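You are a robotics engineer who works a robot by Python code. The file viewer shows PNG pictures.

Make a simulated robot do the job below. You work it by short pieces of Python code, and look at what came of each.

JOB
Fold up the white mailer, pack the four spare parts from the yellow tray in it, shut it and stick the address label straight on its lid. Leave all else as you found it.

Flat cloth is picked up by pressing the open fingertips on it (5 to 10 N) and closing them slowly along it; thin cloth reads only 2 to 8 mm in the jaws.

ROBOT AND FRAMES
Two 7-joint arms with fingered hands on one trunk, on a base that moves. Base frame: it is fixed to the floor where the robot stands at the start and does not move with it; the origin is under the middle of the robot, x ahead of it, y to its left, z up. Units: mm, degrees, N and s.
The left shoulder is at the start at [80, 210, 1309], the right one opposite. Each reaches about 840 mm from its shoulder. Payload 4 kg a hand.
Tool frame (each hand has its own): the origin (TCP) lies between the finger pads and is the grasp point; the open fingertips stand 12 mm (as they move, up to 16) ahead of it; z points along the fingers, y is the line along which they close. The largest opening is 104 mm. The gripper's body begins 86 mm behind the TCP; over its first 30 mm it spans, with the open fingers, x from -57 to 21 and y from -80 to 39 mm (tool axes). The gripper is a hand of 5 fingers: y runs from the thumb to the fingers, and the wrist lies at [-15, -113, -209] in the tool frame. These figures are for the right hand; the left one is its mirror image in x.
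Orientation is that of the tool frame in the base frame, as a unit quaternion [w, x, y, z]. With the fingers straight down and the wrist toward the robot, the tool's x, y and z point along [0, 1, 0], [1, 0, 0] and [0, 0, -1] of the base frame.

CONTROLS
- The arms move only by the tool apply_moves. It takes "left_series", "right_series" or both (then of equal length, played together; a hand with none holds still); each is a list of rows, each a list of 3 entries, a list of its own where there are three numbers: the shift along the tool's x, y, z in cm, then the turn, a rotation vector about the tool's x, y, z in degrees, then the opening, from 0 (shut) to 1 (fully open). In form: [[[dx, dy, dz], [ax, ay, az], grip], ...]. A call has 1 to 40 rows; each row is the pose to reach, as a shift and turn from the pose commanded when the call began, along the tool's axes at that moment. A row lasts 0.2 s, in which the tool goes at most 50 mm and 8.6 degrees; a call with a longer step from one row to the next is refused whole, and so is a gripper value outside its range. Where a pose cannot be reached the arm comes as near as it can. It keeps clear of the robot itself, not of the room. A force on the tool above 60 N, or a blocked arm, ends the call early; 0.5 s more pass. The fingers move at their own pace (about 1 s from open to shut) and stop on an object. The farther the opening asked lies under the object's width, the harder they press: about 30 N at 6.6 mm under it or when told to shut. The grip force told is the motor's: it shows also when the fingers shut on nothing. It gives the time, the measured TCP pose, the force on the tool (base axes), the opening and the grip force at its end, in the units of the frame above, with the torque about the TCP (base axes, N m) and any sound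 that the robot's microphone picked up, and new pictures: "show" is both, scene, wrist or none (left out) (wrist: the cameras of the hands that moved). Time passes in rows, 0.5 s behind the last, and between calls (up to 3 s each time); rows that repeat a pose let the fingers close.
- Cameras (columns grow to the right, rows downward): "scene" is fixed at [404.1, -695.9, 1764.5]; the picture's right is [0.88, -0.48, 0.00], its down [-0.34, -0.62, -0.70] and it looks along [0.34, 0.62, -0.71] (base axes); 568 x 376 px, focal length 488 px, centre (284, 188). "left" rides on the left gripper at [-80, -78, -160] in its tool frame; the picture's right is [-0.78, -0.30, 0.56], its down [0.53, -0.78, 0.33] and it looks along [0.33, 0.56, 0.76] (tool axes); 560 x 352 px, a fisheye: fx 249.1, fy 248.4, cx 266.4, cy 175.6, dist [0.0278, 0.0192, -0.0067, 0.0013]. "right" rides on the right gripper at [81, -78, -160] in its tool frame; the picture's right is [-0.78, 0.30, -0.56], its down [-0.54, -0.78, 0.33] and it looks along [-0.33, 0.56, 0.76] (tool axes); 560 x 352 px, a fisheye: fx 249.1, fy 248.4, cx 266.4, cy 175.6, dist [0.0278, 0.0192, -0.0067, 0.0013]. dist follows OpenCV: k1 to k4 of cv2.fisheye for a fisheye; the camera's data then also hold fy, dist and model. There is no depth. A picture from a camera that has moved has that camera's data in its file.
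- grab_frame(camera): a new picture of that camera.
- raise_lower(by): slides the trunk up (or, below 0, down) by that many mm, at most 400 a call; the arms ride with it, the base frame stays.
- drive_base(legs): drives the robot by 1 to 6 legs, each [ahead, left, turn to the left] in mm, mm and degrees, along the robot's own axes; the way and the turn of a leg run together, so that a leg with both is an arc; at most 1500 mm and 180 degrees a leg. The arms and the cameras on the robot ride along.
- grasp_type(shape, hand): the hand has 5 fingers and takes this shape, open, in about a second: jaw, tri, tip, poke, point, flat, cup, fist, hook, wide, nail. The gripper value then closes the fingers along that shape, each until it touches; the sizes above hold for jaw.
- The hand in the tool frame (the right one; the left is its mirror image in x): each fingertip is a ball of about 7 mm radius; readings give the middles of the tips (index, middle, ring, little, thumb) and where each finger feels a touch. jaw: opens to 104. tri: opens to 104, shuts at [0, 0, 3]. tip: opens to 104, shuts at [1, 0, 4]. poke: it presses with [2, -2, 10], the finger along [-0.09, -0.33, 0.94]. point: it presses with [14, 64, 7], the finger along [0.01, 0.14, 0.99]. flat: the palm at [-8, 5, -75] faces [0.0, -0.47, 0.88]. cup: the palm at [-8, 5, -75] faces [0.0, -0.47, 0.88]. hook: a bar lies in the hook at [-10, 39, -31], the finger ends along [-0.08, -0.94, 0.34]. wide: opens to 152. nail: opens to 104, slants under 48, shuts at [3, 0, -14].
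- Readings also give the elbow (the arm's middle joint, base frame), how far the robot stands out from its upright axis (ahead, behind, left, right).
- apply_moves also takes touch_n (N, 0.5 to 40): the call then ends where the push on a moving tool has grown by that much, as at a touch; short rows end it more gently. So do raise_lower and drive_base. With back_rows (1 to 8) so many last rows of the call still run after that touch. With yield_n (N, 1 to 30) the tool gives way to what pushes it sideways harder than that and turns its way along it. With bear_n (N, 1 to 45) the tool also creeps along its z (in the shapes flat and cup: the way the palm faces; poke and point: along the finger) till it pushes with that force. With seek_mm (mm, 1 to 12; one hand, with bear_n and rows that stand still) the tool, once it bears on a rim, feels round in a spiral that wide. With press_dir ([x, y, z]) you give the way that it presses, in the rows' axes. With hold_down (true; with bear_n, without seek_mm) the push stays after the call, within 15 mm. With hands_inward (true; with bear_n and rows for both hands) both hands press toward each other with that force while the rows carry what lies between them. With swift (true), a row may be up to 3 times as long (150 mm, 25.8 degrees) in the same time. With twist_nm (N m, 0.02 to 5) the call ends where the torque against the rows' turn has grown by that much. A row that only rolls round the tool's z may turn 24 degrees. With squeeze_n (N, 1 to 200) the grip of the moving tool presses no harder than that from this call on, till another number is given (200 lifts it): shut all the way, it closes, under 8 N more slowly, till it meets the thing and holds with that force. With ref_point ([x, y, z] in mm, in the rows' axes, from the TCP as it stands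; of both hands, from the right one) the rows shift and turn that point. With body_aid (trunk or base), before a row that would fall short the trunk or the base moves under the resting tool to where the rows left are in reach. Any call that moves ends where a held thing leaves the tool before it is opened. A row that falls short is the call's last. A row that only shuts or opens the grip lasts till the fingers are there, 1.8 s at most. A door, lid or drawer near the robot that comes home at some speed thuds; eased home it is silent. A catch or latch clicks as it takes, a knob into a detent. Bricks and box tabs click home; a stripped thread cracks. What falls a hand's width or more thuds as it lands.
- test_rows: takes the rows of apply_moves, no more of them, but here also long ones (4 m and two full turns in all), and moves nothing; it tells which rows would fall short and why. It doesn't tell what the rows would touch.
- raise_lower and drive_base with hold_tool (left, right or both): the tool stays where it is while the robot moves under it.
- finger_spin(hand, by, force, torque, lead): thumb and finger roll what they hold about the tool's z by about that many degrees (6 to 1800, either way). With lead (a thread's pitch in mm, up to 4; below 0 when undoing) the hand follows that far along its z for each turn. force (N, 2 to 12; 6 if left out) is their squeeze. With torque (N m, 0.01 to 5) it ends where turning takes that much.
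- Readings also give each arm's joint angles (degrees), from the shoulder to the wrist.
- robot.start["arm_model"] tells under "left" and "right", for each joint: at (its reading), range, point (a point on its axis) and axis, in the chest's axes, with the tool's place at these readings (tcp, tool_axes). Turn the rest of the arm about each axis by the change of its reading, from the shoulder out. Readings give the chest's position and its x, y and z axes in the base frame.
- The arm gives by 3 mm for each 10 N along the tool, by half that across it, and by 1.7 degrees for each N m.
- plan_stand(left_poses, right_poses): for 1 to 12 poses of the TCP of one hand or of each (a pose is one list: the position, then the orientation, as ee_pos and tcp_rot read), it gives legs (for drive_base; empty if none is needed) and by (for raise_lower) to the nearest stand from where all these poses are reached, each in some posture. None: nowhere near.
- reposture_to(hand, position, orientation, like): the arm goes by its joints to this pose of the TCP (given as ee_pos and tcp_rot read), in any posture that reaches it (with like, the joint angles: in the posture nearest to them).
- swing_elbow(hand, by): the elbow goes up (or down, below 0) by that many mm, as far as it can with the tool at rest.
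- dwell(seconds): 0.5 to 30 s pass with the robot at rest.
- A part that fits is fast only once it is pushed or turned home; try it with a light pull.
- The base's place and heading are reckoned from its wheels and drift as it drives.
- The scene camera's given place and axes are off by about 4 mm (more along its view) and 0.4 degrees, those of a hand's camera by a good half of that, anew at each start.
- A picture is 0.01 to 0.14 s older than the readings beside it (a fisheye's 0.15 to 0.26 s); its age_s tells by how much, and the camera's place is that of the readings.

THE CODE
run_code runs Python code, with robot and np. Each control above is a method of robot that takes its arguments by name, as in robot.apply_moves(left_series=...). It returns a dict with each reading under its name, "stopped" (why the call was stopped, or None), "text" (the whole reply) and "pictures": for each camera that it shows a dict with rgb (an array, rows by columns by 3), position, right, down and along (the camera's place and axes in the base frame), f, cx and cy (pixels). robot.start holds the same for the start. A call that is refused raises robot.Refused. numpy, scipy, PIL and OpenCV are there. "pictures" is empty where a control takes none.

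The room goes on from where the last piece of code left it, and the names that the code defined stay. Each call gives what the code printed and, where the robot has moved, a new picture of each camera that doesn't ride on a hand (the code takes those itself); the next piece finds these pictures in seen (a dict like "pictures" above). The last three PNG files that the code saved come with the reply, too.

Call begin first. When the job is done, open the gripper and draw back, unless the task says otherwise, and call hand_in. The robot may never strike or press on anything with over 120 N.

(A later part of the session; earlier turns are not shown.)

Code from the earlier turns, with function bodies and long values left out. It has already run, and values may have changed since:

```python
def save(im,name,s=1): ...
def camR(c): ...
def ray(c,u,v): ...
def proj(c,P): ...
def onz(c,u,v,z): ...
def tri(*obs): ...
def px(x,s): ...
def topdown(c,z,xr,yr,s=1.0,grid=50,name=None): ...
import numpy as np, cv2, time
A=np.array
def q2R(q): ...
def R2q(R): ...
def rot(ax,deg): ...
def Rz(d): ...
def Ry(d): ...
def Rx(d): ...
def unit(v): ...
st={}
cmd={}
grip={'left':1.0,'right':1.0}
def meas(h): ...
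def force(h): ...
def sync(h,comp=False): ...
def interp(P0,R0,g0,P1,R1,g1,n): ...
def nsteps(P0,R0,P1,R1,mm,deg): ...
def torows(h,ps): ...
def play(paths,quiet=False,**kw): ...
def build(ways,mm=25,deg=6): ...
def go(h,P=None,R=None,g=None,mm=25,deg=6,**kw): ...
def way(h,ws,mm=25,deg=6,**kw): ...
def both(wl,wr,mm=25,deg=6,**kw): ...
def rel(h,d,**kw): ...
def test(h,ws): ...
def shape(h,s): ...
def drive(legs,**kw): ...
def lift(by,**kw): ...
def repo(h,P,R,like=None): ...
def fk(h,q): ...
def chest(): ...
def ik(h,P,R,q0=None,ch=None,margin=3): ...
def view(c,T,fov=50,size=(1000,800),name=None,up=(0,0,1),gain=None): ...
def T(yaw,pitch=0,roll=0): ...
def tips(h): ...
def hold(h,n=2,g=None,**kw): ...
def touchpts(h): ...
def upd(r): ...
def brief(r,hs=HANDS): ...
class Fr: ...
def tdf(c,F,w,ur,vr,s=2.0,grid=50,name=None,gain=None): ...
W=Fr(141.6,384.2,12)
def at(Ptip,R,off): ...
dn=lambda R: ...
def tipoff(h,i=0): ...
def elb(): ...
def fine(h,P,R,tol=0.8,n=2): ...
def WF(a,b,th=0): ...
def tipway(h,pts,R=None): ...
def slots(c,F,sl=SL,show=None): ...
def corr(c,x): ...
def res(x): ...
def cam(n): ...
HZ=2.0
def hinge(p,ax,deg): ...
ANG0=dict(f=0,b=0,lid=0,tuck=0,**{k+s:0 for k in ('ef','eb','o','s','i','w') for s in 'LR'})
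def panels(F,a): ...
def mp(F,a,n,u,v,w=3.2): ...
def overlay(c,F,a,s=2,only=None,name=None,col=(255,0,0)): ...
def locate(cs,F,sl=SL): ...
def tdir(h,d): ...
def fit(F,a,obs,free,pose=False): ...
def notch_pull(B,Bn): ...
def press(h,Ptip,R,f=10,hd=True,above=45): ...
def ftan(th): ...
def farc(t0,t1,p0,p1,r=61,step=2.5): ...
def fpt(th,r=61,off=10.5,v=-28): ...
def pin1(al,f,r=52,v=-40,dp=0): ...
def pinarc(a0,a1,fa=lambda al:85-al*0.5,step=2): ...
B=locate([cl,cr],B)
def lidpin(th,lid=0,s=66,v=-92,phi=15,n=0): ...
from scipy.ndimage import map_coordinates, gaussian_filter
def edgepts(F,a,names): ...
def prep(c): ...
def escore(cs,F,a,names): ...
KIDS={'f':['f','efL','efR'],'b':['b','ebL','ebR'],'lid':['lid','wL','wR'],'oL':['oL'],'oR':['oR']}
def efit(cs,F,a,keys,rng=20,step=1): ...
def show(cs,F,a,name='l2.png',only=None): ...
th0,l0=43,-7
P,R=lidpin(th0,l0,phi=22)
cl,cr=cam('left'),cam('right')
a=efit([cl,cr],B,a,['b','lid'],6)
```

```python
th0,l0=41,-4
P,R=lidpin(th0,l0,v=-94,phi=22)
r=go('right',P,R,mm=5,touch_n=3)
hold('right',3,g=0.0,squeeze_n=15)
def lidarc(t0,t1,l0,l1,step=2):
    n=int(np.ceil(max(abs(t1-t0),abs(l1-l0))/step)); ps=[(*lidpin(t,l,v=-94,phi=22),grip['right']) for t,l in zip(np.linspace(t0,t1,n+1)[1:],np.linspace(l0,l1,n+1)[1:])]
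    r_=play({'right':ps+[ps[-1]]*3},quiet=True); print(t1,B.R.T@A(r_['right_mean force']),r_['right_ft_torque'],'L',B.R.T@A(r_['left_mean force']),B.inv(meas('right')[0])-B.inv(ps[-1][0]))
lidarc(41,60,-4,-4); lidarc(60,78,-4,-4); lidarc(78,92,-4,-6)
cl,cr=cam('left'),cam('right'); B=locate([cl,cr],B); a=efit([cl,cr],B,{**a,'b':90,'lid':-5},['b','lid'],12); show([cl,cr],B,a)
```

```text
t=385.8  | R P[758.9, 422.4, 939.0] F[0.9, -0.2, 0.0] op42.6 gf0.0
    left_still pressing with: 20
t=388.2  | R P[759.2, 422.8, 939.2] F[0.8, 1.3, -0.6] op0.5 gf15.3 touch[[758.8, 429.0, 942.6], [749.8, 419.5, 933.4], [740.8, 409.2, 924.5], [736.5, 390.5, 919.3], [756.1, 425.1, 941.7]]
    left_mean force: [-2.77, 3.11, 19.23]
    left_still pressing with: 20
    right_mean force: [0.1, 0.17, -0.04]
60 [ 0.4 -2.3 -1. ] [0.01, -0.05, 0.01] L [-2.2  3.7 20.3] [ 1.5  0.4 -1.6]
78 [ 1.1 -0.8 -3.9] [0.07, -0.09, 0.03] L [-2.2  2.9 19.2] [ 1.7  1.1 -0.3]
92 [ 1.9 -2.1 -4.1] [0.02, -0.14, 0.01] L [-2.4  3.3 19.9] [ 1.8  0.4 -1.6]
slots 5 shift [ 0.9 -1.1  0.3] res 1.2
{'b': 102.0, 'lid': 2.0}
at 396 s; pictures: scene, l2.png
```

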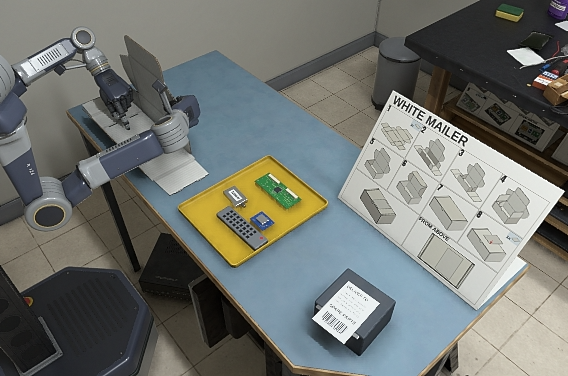

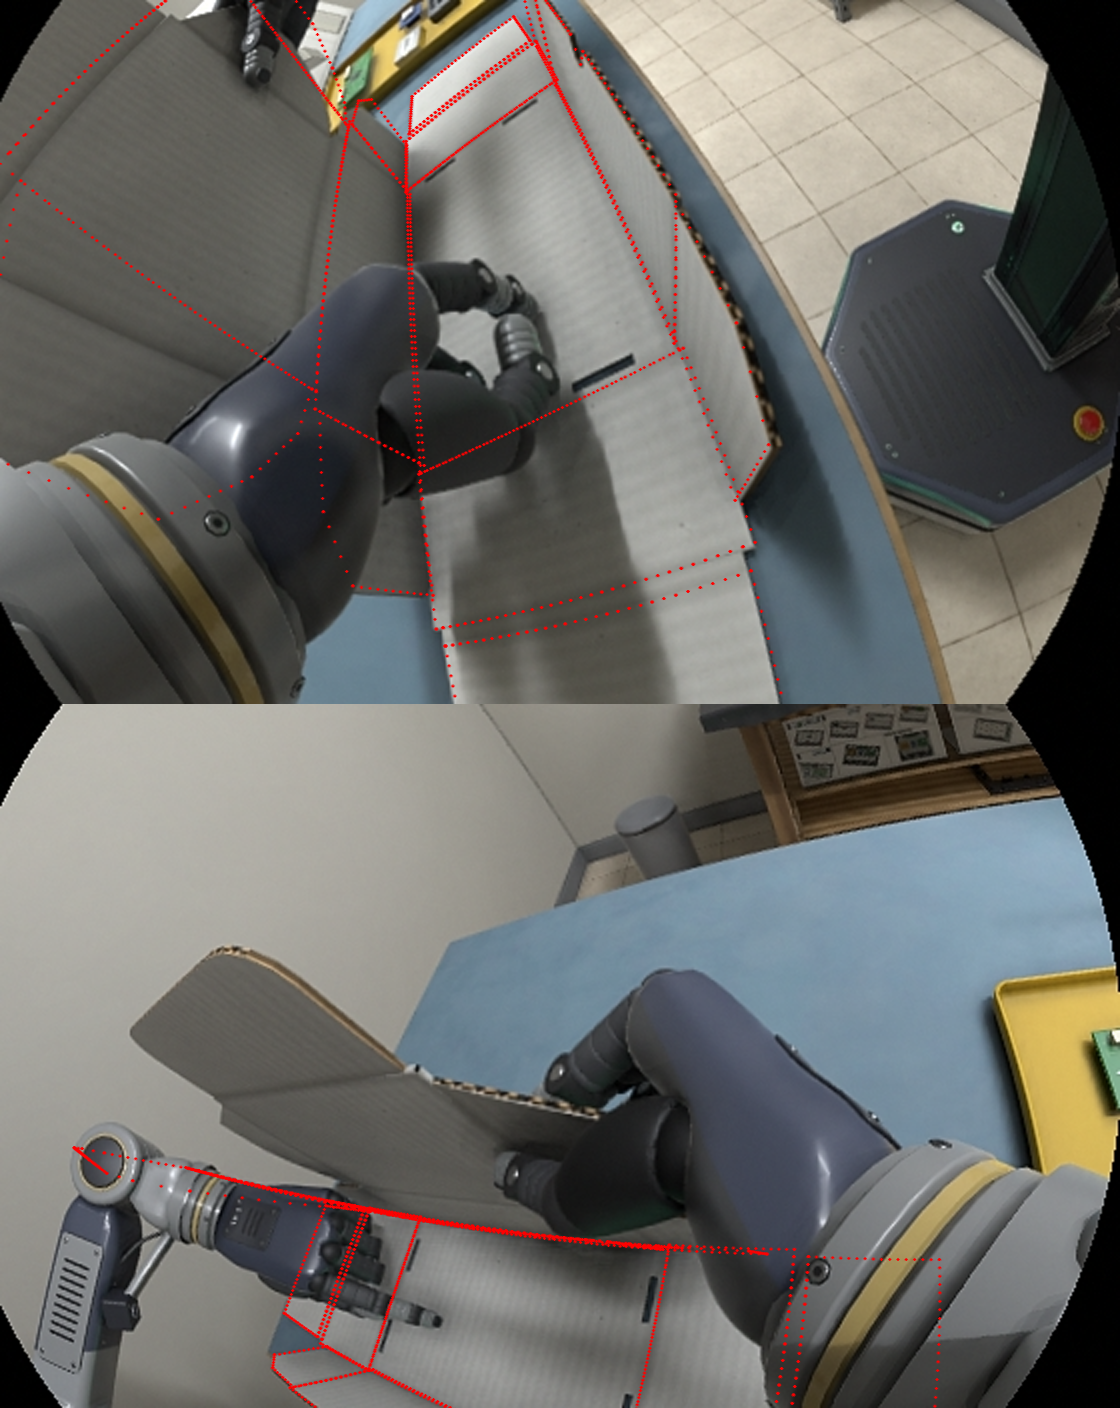

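```python
SS=66.0
def lidarc(t0,t1,l0,l1,ds=0,step=2):
    global SS
    n=int(np.ceil(max(abs(t1-t0),abs(l1-l0),abs(ds)*2)/step)); ps=[(*lidpin(t,l,s=s_,v=-94,phi=22),grip['right']) for t,l,s_ in zip(np.linspace(t0,t1,n+1)[1:],np.linspace(l0,l1,n+1)[1:],np.linspace(SS,SS+ds,n+1)[1:])]
    SS+=ds
    r_=play({'right':ps+[ps[-1]]*3},quiet=True); print(t1,B.R.T@A(r_['right_mean force']),r_['right_ft_torque'],'L',B.R.T@A(r_['left_mean force']),B.inv(meas('right')[0])-B.inv(ps[-1][0]))
lidarc(92,92,-6,-6,-2); lidarc(92,92,-6,-6,-1.5)
sync('left',True); way('left',[(cmd['left'][0]+A([0,0,18]),),(cmd['left'][0]+B.d(-10,90,22),)],mm=10,quiet=True)
press('left',B(-22,150,3.5),B.T(-80,8),22,above=14)
lidarc(92,104,-6,-8); lidarc(104,114,-8,-10)
cl,cr=cam('left'),cam('right'); B=locate([cl,cr],B); a.update(b=114,lid=-10); show([cl,cr],B,a)
```

```text
92 [ 1.7 -1.9 -2.7] [0.03, -0.07, 0.02] L [-2.5  3.3 19.7] [1.  0.8 0.7]
92 [ 2.1 -1.6  0.7] [0.04, -0.13, 0.06] L [-2.7  3.4 19.6] [1.3 0.8 1.8]
t=405.0 STOP:stopped in row 7 (left hand): the force on the tool changed by as much as was asked; the commanded pose now li | L P[503.2, 678.5, 849.1] F[-0.8, 0.2, 2.7] op0.0 gf0.1 touch[[514.0, 614.5, 853.1], None, None, None, None]
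t=406.3  | L P[504.1, 682.5, 842.5] F[-2.7, 5.0, 19.7] op0.0 gf0.0 touch[[514.8, 616.0, 853.0], None, None, None, None]
    left_mean force: [-1.94, 3.14, 13.4]
    left_still pressing with: 22
    right_mean force: [0.29, 0.47, -0.8]
104 [0.8 1.3 4. ] [0.01, -0.02, -0.01] L [-1.8  0.5 21.8] [-0.5  2.7  2.9]
114 [-0.5  4.   9.2] [0.04, -0.06, -0.04] L [-0.4 -2.1 22.7] [-1.6  2.3  5.9]
slots 3 shift [-16.7   3.8  -3.9] res 2.0
at 410 s; pictures: scene, l2.png
```

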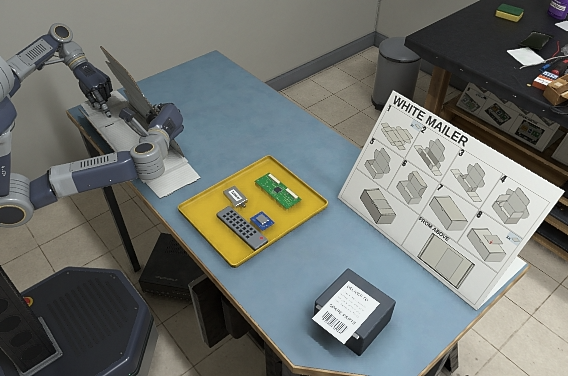

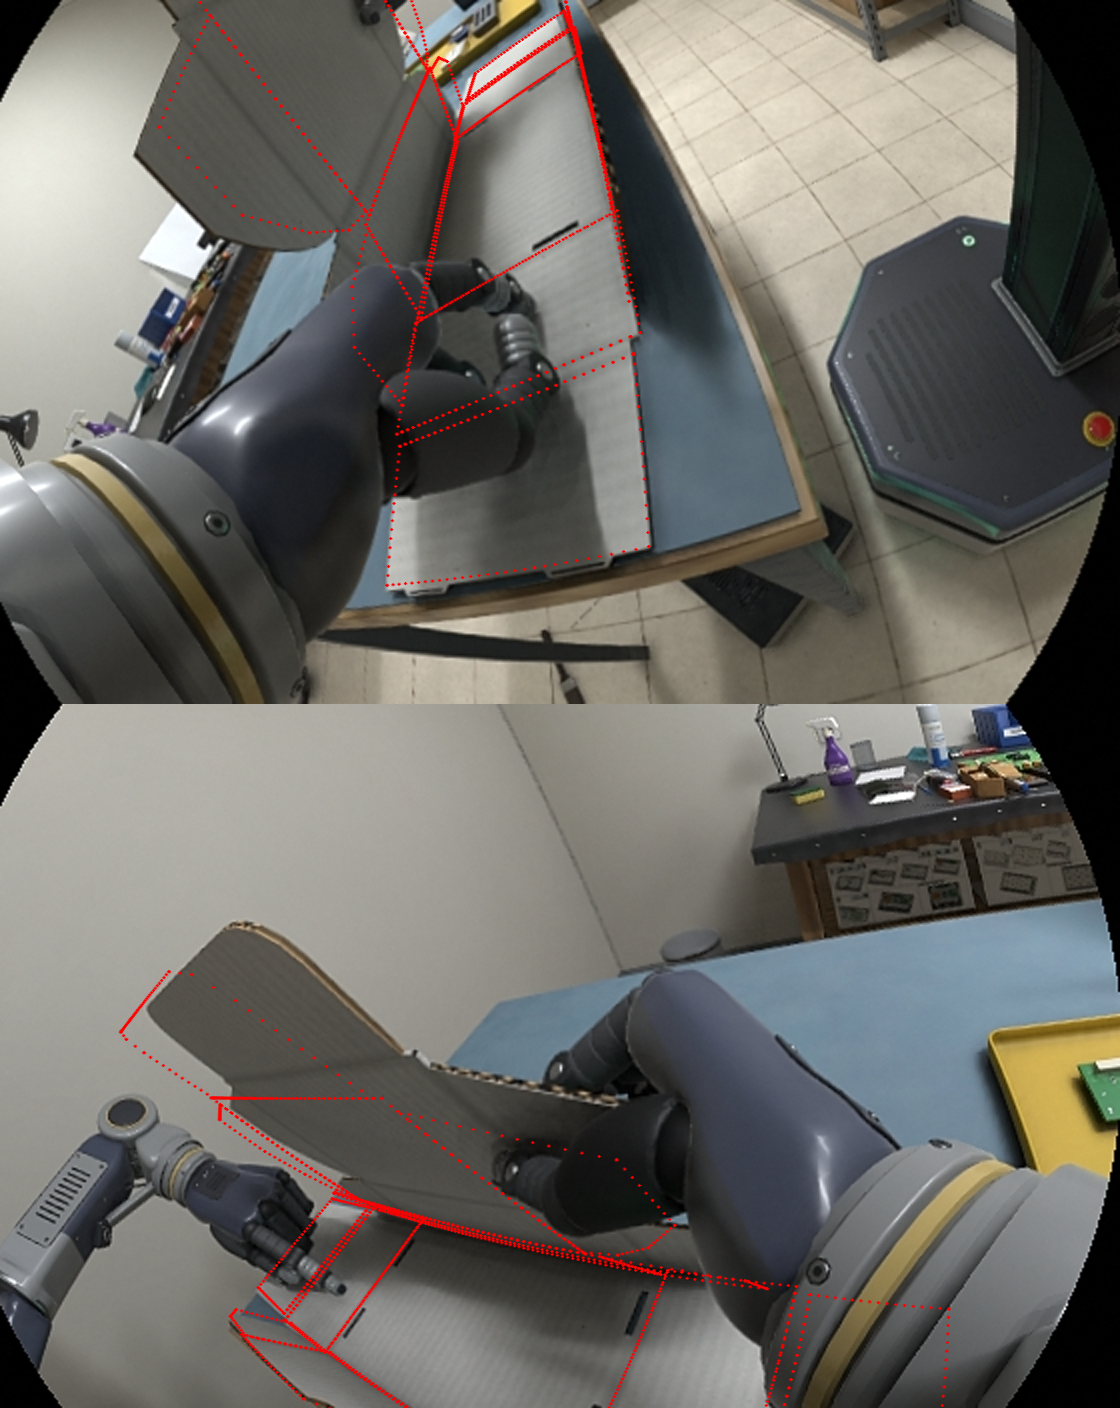

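```python
def rotpose(P,R,o,ax,deg):
    M=rot(ax,deg); return o+M@(P-o),M@R
def arc(h,o,ax,deg,step=2,spin=0,shift=(0,0,0),quiet=False,**kw):
    "turn the tool about a line; spin: extra turn of the tool about its own TCP"
    P,R=cmd[h]; n=int(np.ceil(max(abs(deg),abs(deg+spin)/2.5,np.linalg.norm(shift)/2)/step)); ps=[]
    for k in np.linspace(0,1,n+1)[1:]:
        p,r=rotpose(P,R,o,ax,deg*k); ps.append((p+A(shift)*k,(rot(ax,spin*k)@r),grip[h]))
    r_=play({h:ps+[ps[-1]]*3},quiet=True,**kw)
    if not quiet and h+'_mean force' in r_: print('arc',deg,'F',B.R.T@A(r_[h+'_mean force']),'other',B.R.T@A(r_[('left' if h=='right' else 'right')+'_mean force']),'TCP',B.inv(meas(h)[0]))
    return r_
def lidstate():
    P,R=meas('right'); p=B.inv(P); y=B.R.T@R[:,1]
    print('pinch ang',np.degrees(np.arctan2(p[2]-HZ,66.5-p[0]))*-1+180,'r',np.hypot(p[2]-HZ,66.5-p[0]),'hand dir',np.degrees(np.arctan2(y[0],-y[2])))
lidstate()
arc('right',B(66.5,0,HZ),B.d(0,-1,0),10,spin=-4); lidstate()
arc('right',B(66.5,0,HZ),B.d(0,-1,0),10,spin=-4); lidstate()
cl,cr=cam('left'),cam('right'); B=locate([cl,cr],B); a.update(b=122,lid=-5); show([cl,cr],B,a)
```

```text
pinch ang 100.02256505990975 r 136.17817592618457 hand dir 103.9609459167981
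arc 10 F [-1.6  2.9  8.8] other [-0.1 -3.  23.2] TCP [ 21.7 -91.5 129.5]
pinch ang 109.37983723185553 r 135.15812859607155 hand dir 110.41835597221902
arc 10 F [-1.5  3.1  6.9] other [ 0.5 -3.  23.5] TCP [  0.8 -93.  119.7]
pinch ang 119.16648186915887 r 134.7904402652252 hand dir 116.54996014723706
slots 2 shift [1.1 0.2 0.2] res 0.5
at 414 s; pictures: scene, l2.png
```

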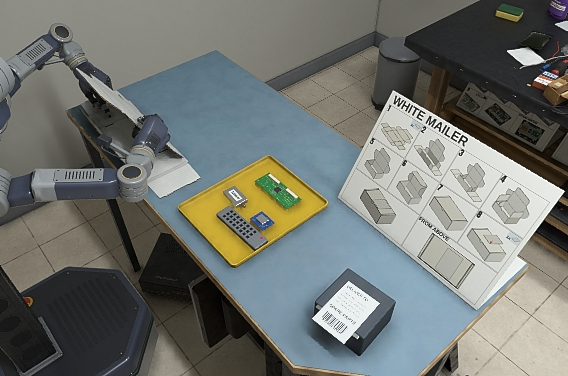

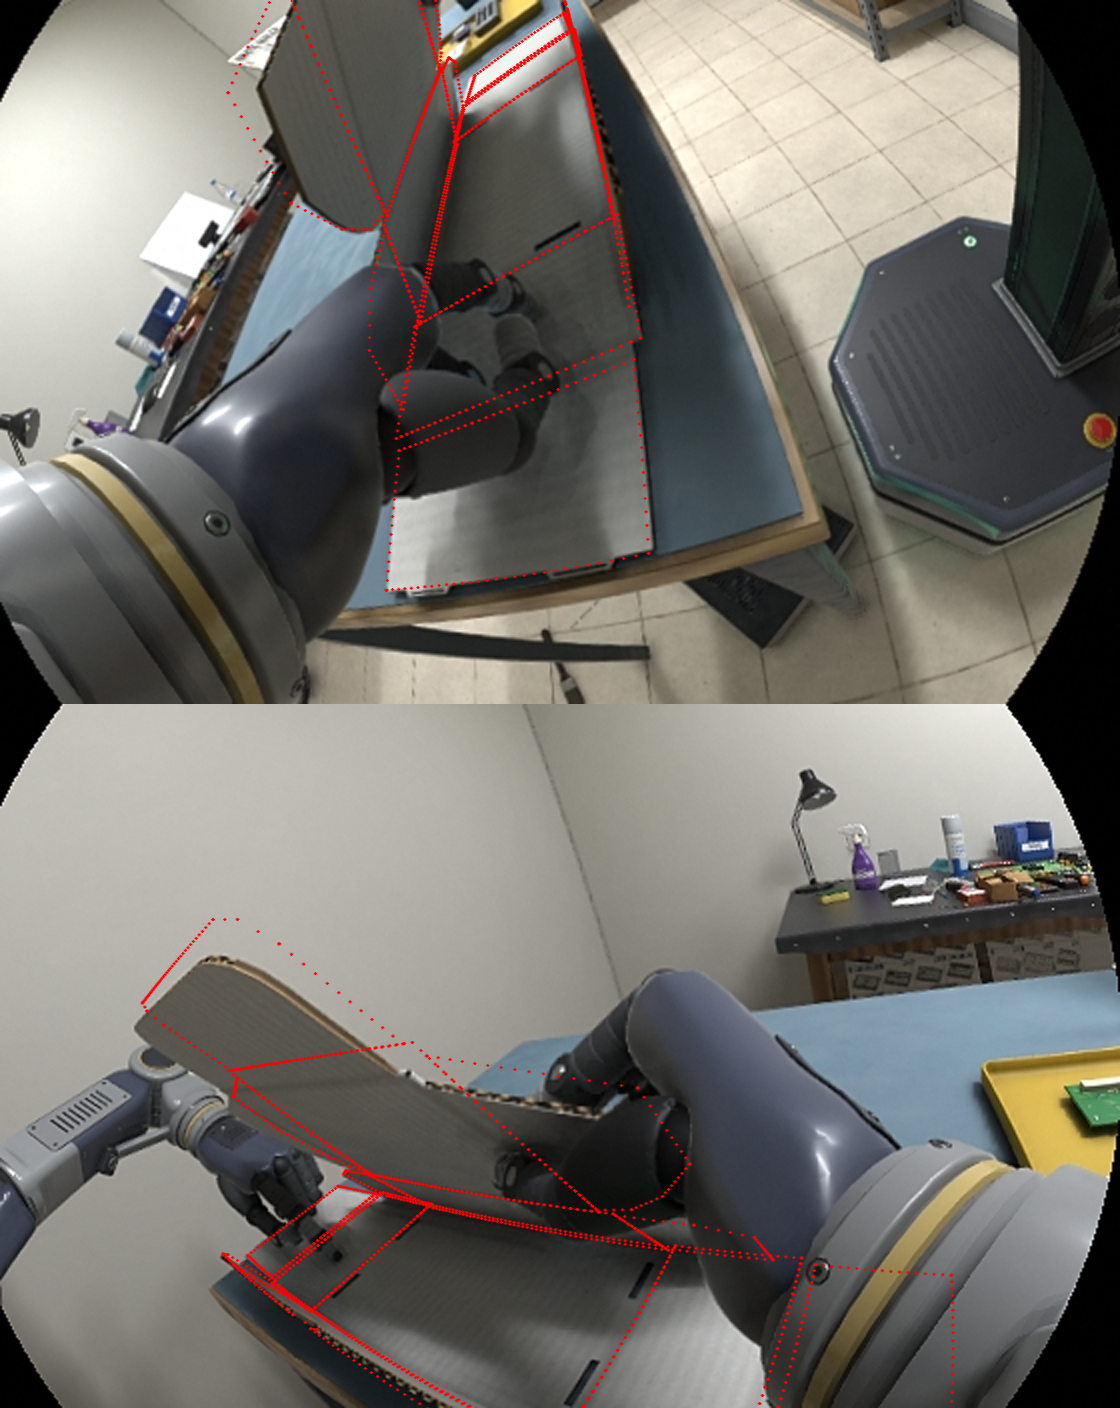

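```python
arc('right',B(66.5,0,HZ),B.d(0,-1,0),8,spin=-3); lidstate()
arc('right',B(66.5,0,HZ),B.d(0,-1,0),7,spin=-3); lidstate()
cl,cr=cam('left'),cam('right'); B=locate([cl,cr],B); a.update(b=134,lid=0); show([cl,cr],B,a,'l1.png')
for i in range(4): arc('right',B(66.5,0,HZ),B.d(0,-1,0),-10,spin=1.5,shift=(0,0,0.6)); lidstate()
```

```text
arc 8 F [-0.4  2.7  5.8] other [ 0.6 -3.1 21.9] TCP [-14.7 -92.8 110. ]
pinch ang 126.94692366466361 r 135.1363757889874 hand dir 121.74553494949825
arc 7 F [2.3 3.4 7.5] other [-0.3 -2.9 22.2] TCP [-26.5 -93.9 100.6]
pinch ang 133.33123150251464 r 135.55149933667622 hand dir 125.67408450213135
slots 4 shift [1.4 1.9 1.1] res 1.7
arc -10 F [0.2 3.1 3.9] other [ 0.3 -2.8 21.8] TCP [-11.6 -95.2 114. ]
pinch ang 124.89729881928639 r 136.55558200013337 hand dir 116.93591718549361
arc -10 F [0.1 1.  3.7] other [ 0.2 -2.4 21.9] TCP [  7.5 -94.9 124.9]
pinch ang 115.64533008830357 r 136.32979409172253 hand dir 108.2794399426521
arc -10 F [0.7 2.2 1.1] other [-0.5 -2.1 22.6] TCP [ 30.9 -94.6 135.9]
pinch ang 104.89184322512861 r 138.55364626162122 hand dir 99.1404911663043
arc -10 F [1.2 1.7 0.5] other [-1.  -1.7 22.3] TCP [ 51.6 -95.5 139.5]
pinch ang 96.16995306562757 r 138.30111417356065 hand dir 90.75879747610887
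at 424 s; pictures: scene, l1.png
```

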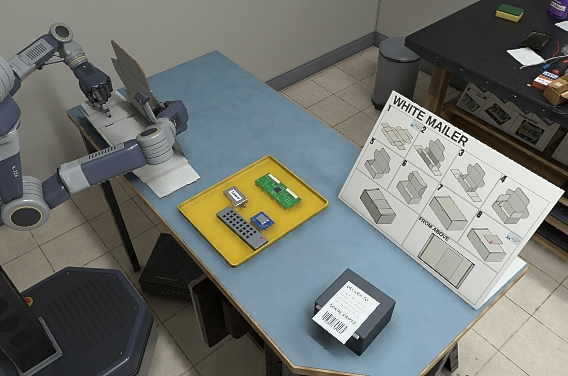

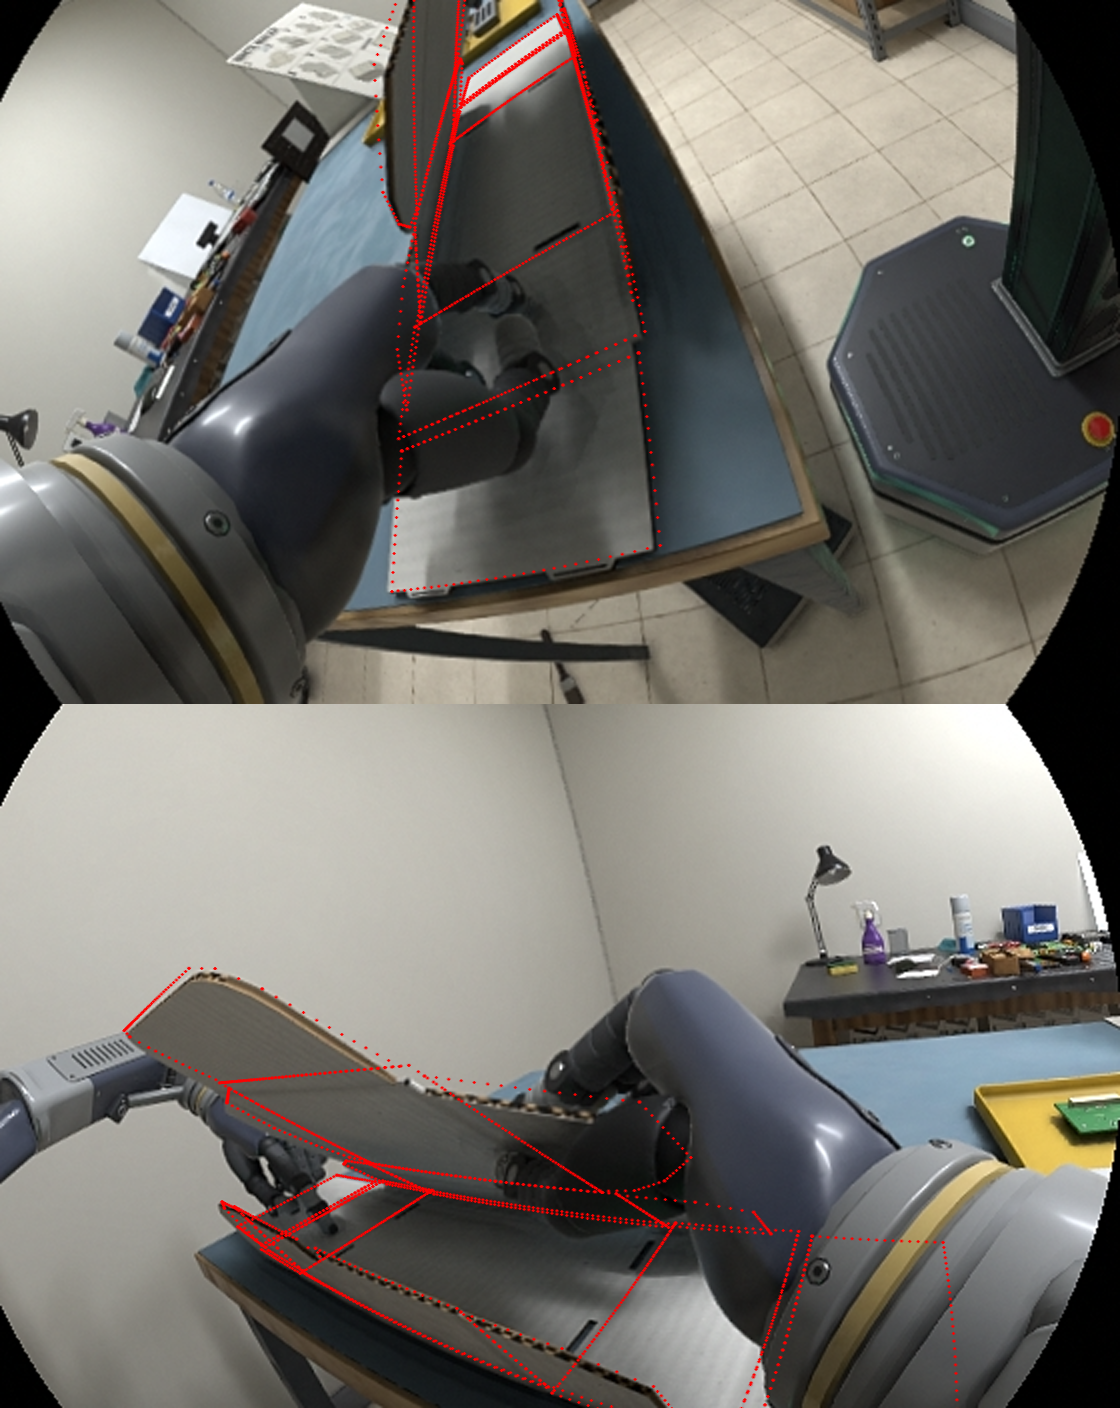

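```python
hold('right',2,g=0.45,squeeze_n=200)
sync('right'); P,R=cmd['right']
go('right',P-R[:,2]*100,R,mm=10,quiet=True)
go('right',B(-20,-230,150),B.T(70,10),quiet=True)
cl,cr=cam('left'),cam('right'); B=locate([cl,cr],B); a=efit([cl,cr],B,{**a,'b':90,'lid':0},['f','b','lid','tuck'],10); show([cl,cr],B,a); print(B,W.inv(B.o))
```

```text
t=427.3  | R P[621.6, 396.1, 988.5] F[-0.6, 0.7, 0.7] op45.7 gf0.1
    left_mean force: [-0.43, -1.34, 22.23]
    left_still pressing with: 22
    right_mean force: [0.2, 0.41, -0.05]
slots 4 shift [-0.1 -3.8  0.5] res 7.3
{'f': 67.0, 'b': 99.0, 'lid': 1.0, 'tuck': 4.0}
Fr(554.5,475.3,10.2) [422.9   3.3   0. ]
at 433 s; pictures: scene, l2.png
```

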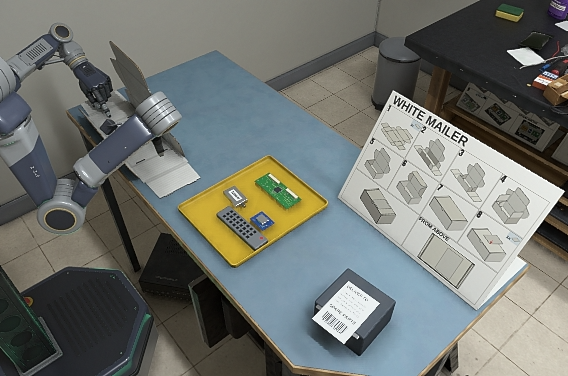

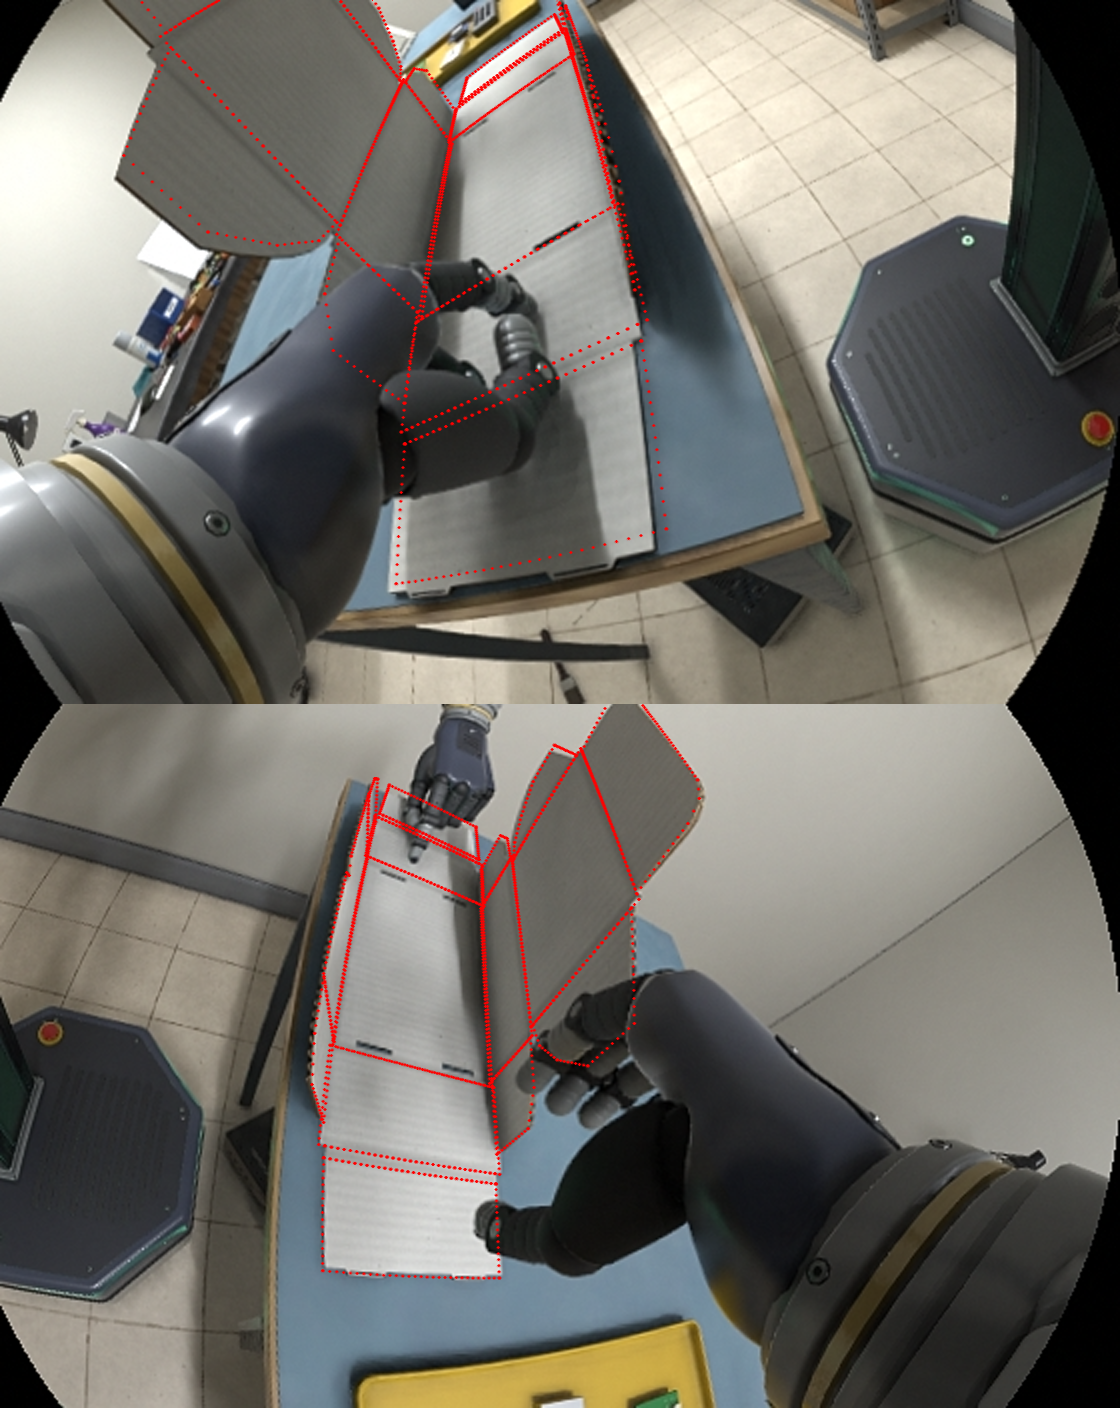

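```python
from scipy.optimize import minimize
def pfit(cs,F,a,names,rng=4):
    def mk(x): return Fr(*F(x[0],x[1])[:2],F.th+x[2])
    best=(-1,None)
    for du in np.arange(-rng,rng+.1,2):
        for dv in np.arange(-rng,rng+.1,2):
            for dt in np.arange(-rng/2,rng/2+.01,1):
                s=escore(cs,mk((du,dv,dt)),a,names)
                if s>best[0]: best=(s,(du,dv,dt))
    r=minimize(lambda x:-escore(cs,mk(x),a,names),best[1],method='Nelder-Mead',options=dict(xatol=.1,fatol=.5,initial_simplex=A(best[1])+np.vstack([np.zeros(3),np.diag([1,1,.5])])))
    print('pose shift',r.x.round(1)); return mk(r.x)
B=pfit([cl,cr],B,a,['oL','oR','iL','iR'],6); a=efit([cl,cr],B,a,['f','b','lid'],6); print(B)
shape('right','point'); sync('right')
Rr=B.T(25,35)
def bpt(th,r=100,off=9,v=-50):
    t=np.radians(th); return B(66.5+r*np.cos(t)-off*np.sin(t),v,HZ+r*np.sin(t)+off*np.cos(t))
off=tipoff('right')
way('right',[(at(B(-10,-70,140),Rr,off),Rr),(at(bpt(108),Rr,off),Rr)],mm=15,quiet=True)
fine('right',at(bpt(105),Rr,off),Rr)
way('right',[(at(bpt(t),Rr,off),Rr) for t in (95,85,78,72)],mm=3); hold('right',3); print(B.inv(tips('right')[0]))
way('right',[(at(bpt(t),Rr,off),Rr) for t in (85,95,105)],mm=4)
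cl,cr=cam('left'),cam('right'); a=efit([cl,cr],B,{**a,'b':88},['b','lid'],8); show([cl,cr],B,a)
```

```text
pose shift [ 2.   1.1 -0.4]
{'f': 65.0, 'b': 97.0, 'lid': 5.0}
Fr(556.3,476.8,9.8)
right point [[14.1, 65.2, -2.3], [-8.1, -8.8, -53.4], [-25.9, -9.5, -57.0], [-38.1, -9.8, -62.5], [17.9, 32.3, -27.6]] None
t=444.8  | R P[619.6, 403.8, 909.9] F[-1.1, -0.8, 1.0] op0.0 gf0.0 touch[[662.7, 447.3, 946.1], None, None, None, None]
    left_still pressing with: 22
t=445.6  | R P[618.0, 402.0, 910.0] F[-1.4, 0.3, 0.0] op95.9 gf0.0 touch[[660.6, 444.1, 943.8], None, None, None, None]
    left_mean force: [-0.38, -2.14, 22.52]
    left_still pressing with: 22
    right_mean force: [-0.49, -0.24, 0.3]
[ 88.5 -49.5  94.9]
t=449.1  | R P[565.2, 392.7, 907.4] F[0.2, 0.1, 0.1] op0.0 gf0.0
    left_still pressing with: 22
{'b': 86.0, 'lid': -3.0}
at 449 s; pictures: scene, l2.png
```

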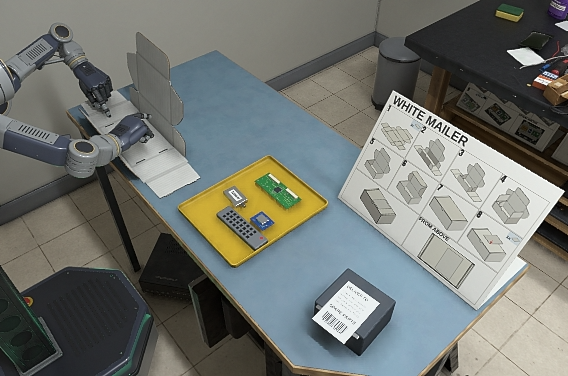

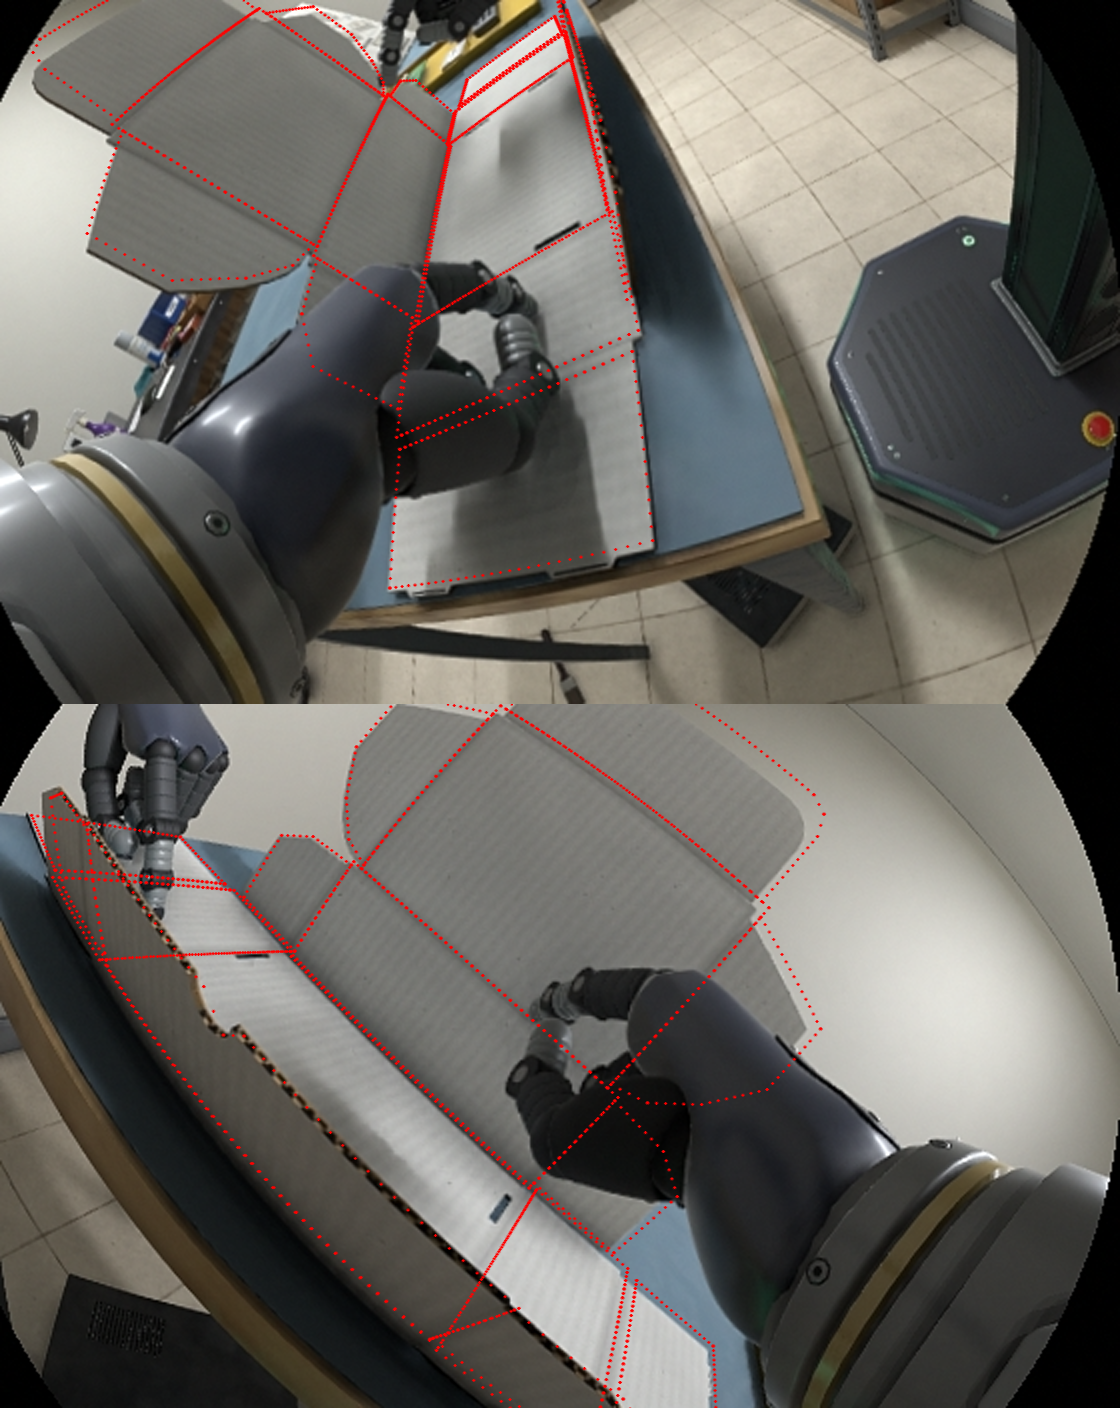

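```python
go('right',B(-60,-130,150),B.T(40,20),quiet=True)
sync('left',True); way('left',[(cmd['left'][0]+A([0,0,15]),),(cmd['left'][0]+B.d(0,0,50),B.T(-88,0))],mm=10,quiet=True)
drive([[-70,0,0]],hold_tool='both')
cl,cr=cam('left'),cam('right'); B=pfit([cl,cr],B,a,['oL','oR','iL','iR'],6)
press('left',B(-2,50,3.5),B.T(-88,0),20,above=40)
Rr=B.T(30,25); sync('right')
def fpt(th,r=60,off=10,v=-45):
    t=np.radians(th); return B(-66.5-r*np.cos(t)-off*np.sin(t),v,HZ+r*np.sin(t)-off*np.cos(t))
off=tipoff('right')
go('right',at(B(-135,-45,110),Rr,off),Rr,quiet=True)
fine('right',at(fpt(52),Rr,off)+B.d(-10,0,0),Rr)
cl,cr=cam('left'),cam('right'); B=pfit([cl,cr],B,a,['oL','oR','iL','iR'],4); a=efit([cl,cr],B,a,['f','b','lid'],6); show([cl,cr],B,a)
```

```text
t=454.3  | L P[507.0, 678.8, 882.3] F[-0.7, -1.1, -0.9] op96.3 gf0.1 | R P[523.2, 341.2, 998.9] F[1.0, 0.4, 0.0] op0.0 gf0.0
base [91.3, 374.8, 12.1]
pose shift [-0.3  5.5 -0.5]
t=458.5 STOP:stopped in row 5 (left hand): the force on the tool changed by as much as was asked; the commanded pose now li | L P[547.9, 593.1, 858.8] F[0.1, 0.8, 1.5] op96.3 gf0.2 touch[[546.2, 528.3, 852.1], None, None, None, None]
t=459.8  | L P[547.0, 596.1, 854.7] F[-0.6, 5.7, 18.9] op0.0 gf0.1 touch[[543.9, 526.8, 853.3], None, None, None, None]
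    left_mean force: [-0.7, 4.16, 12.87]
    left_still pressing with: 20
    right_mean force: [0.16, -0.08, 0.06]
pose shift [-0.   0.2  0.2]
{'f': 68.0, 'b': 85.0, 'lid': -6.0}
at 466 s; pictures: scene, l2.png
```

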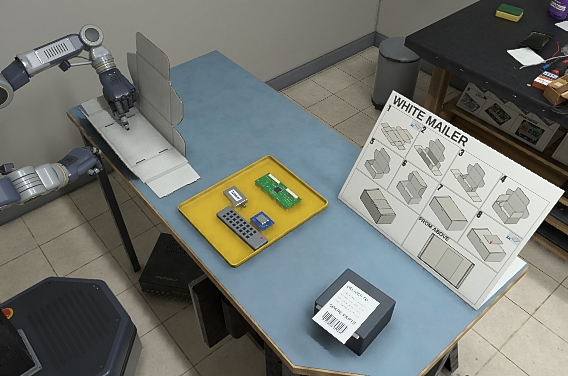

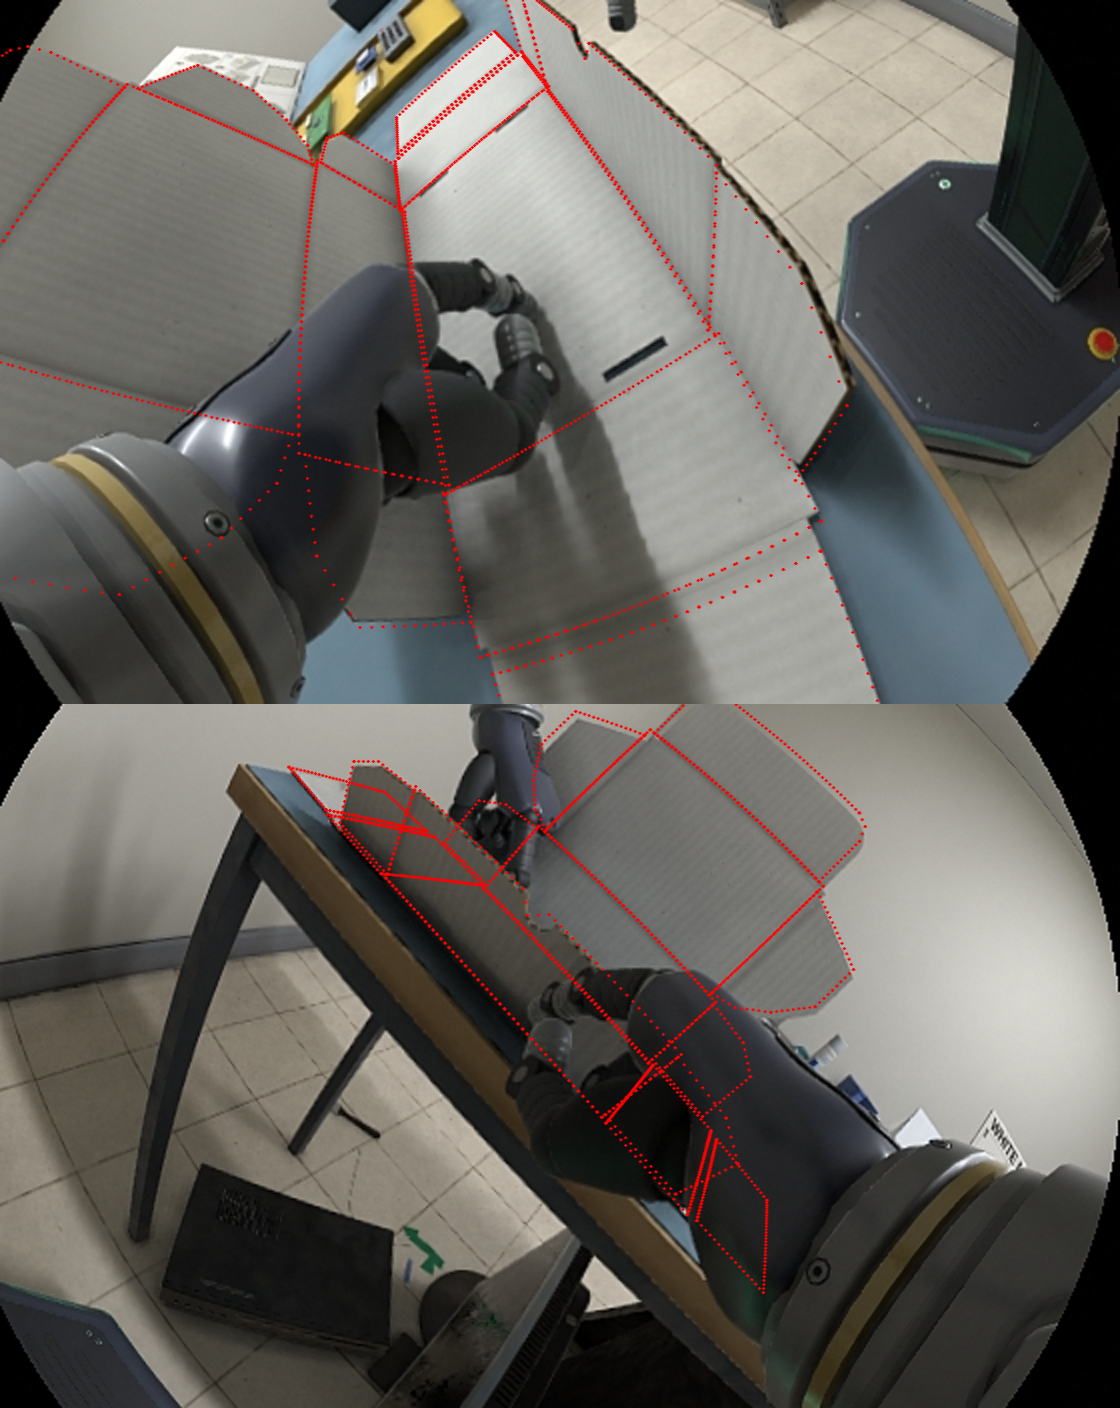

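```python
def tiparc(h,pts,R,mm=3,**kw):
    off=tipoff(h); Rs=R if isinstance(R,list) else [R]*len(pts)
    ps=build({h:[(at(p,r,off),r) for p,r in zip(pts,Rs)]},mm,2.5)[h]
    r_=play({h:ps+[ps[-1]]*3},quiet=True,**kw)
    print(h,'tip',B.inv(tips(h)[0]),'F',B.R.T@A(r_.get(h+'_mean force',r_[h+'_contact_force'])),'touch',None if touchpts(h) is None else [None if t is None else B.inv(t).round(1).tolist() for t in touchpts(h)])
    return r_
tiparc('right',[fpt(t) for t in range(55,101,5)],Rr)
tiparc('right',[fpt(t) for t in range(105,121,5)],Rr)
cl=cam('left'); a=efit([cl],B,{**a,'f':116},['f'],10)
tiparc('right',[fpt(t) for t in (124,128)],Rr)
cl,cr=cam('left'),cam('right'); a=efit([cl],B,{**a,'f':123},['f'],10); show([cl,cr],B,a)
```

```text
right tip [-65.1 -48.9  62.8] F [-2.  -0.4 -0.9] touch [[-57.1, -47.3, 62.4], None, None, None, None]
right tip [-44.5 -46.1  62.3] F [-2.5 -0.3  0.3] touch [[-35.9, -44.6, 61.8], None, None, None, None]
{'f': 117.0}
right tip [-34.1 -44.8  61.7] F [-2.9  0.3  0.7] touch [[-24.9, -44.8, 59.8], None, None, None, None]
{'f': 125.0}
at 476 s; pictures: scene, l2.png
```

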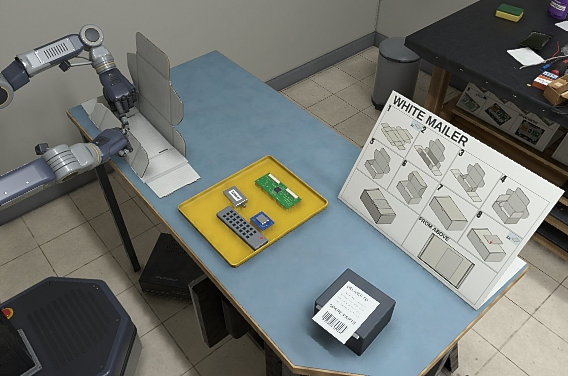

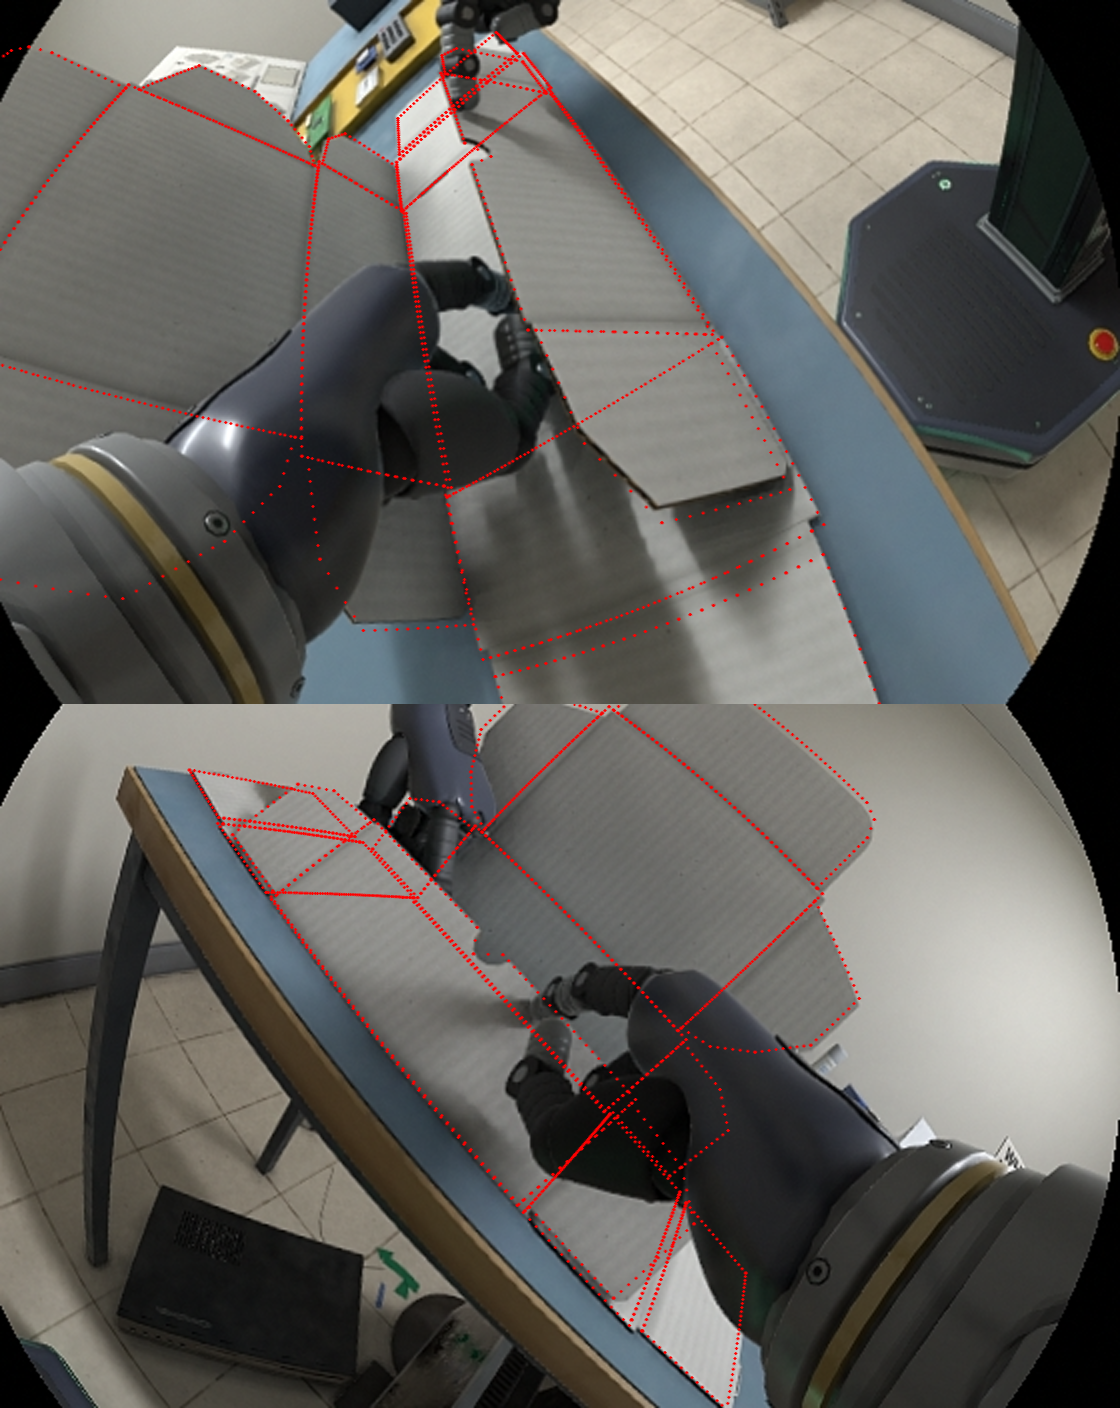

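```python
tiparc('right',[fpt(t) for t in range(120,69,-10)],Rr,mm=4)
cl,cr=cam('left'),cam('right'); a=efit([cl],B,{**a,'f':90},['f'],10); show([cl,cr],B,a)
```

```text
right tip [-95.4 -47.7  57.3] F [-0.2  0.2  0.5] touch None
{'f': 90.0}
at 481 s; pictures: scene, l2.png
```

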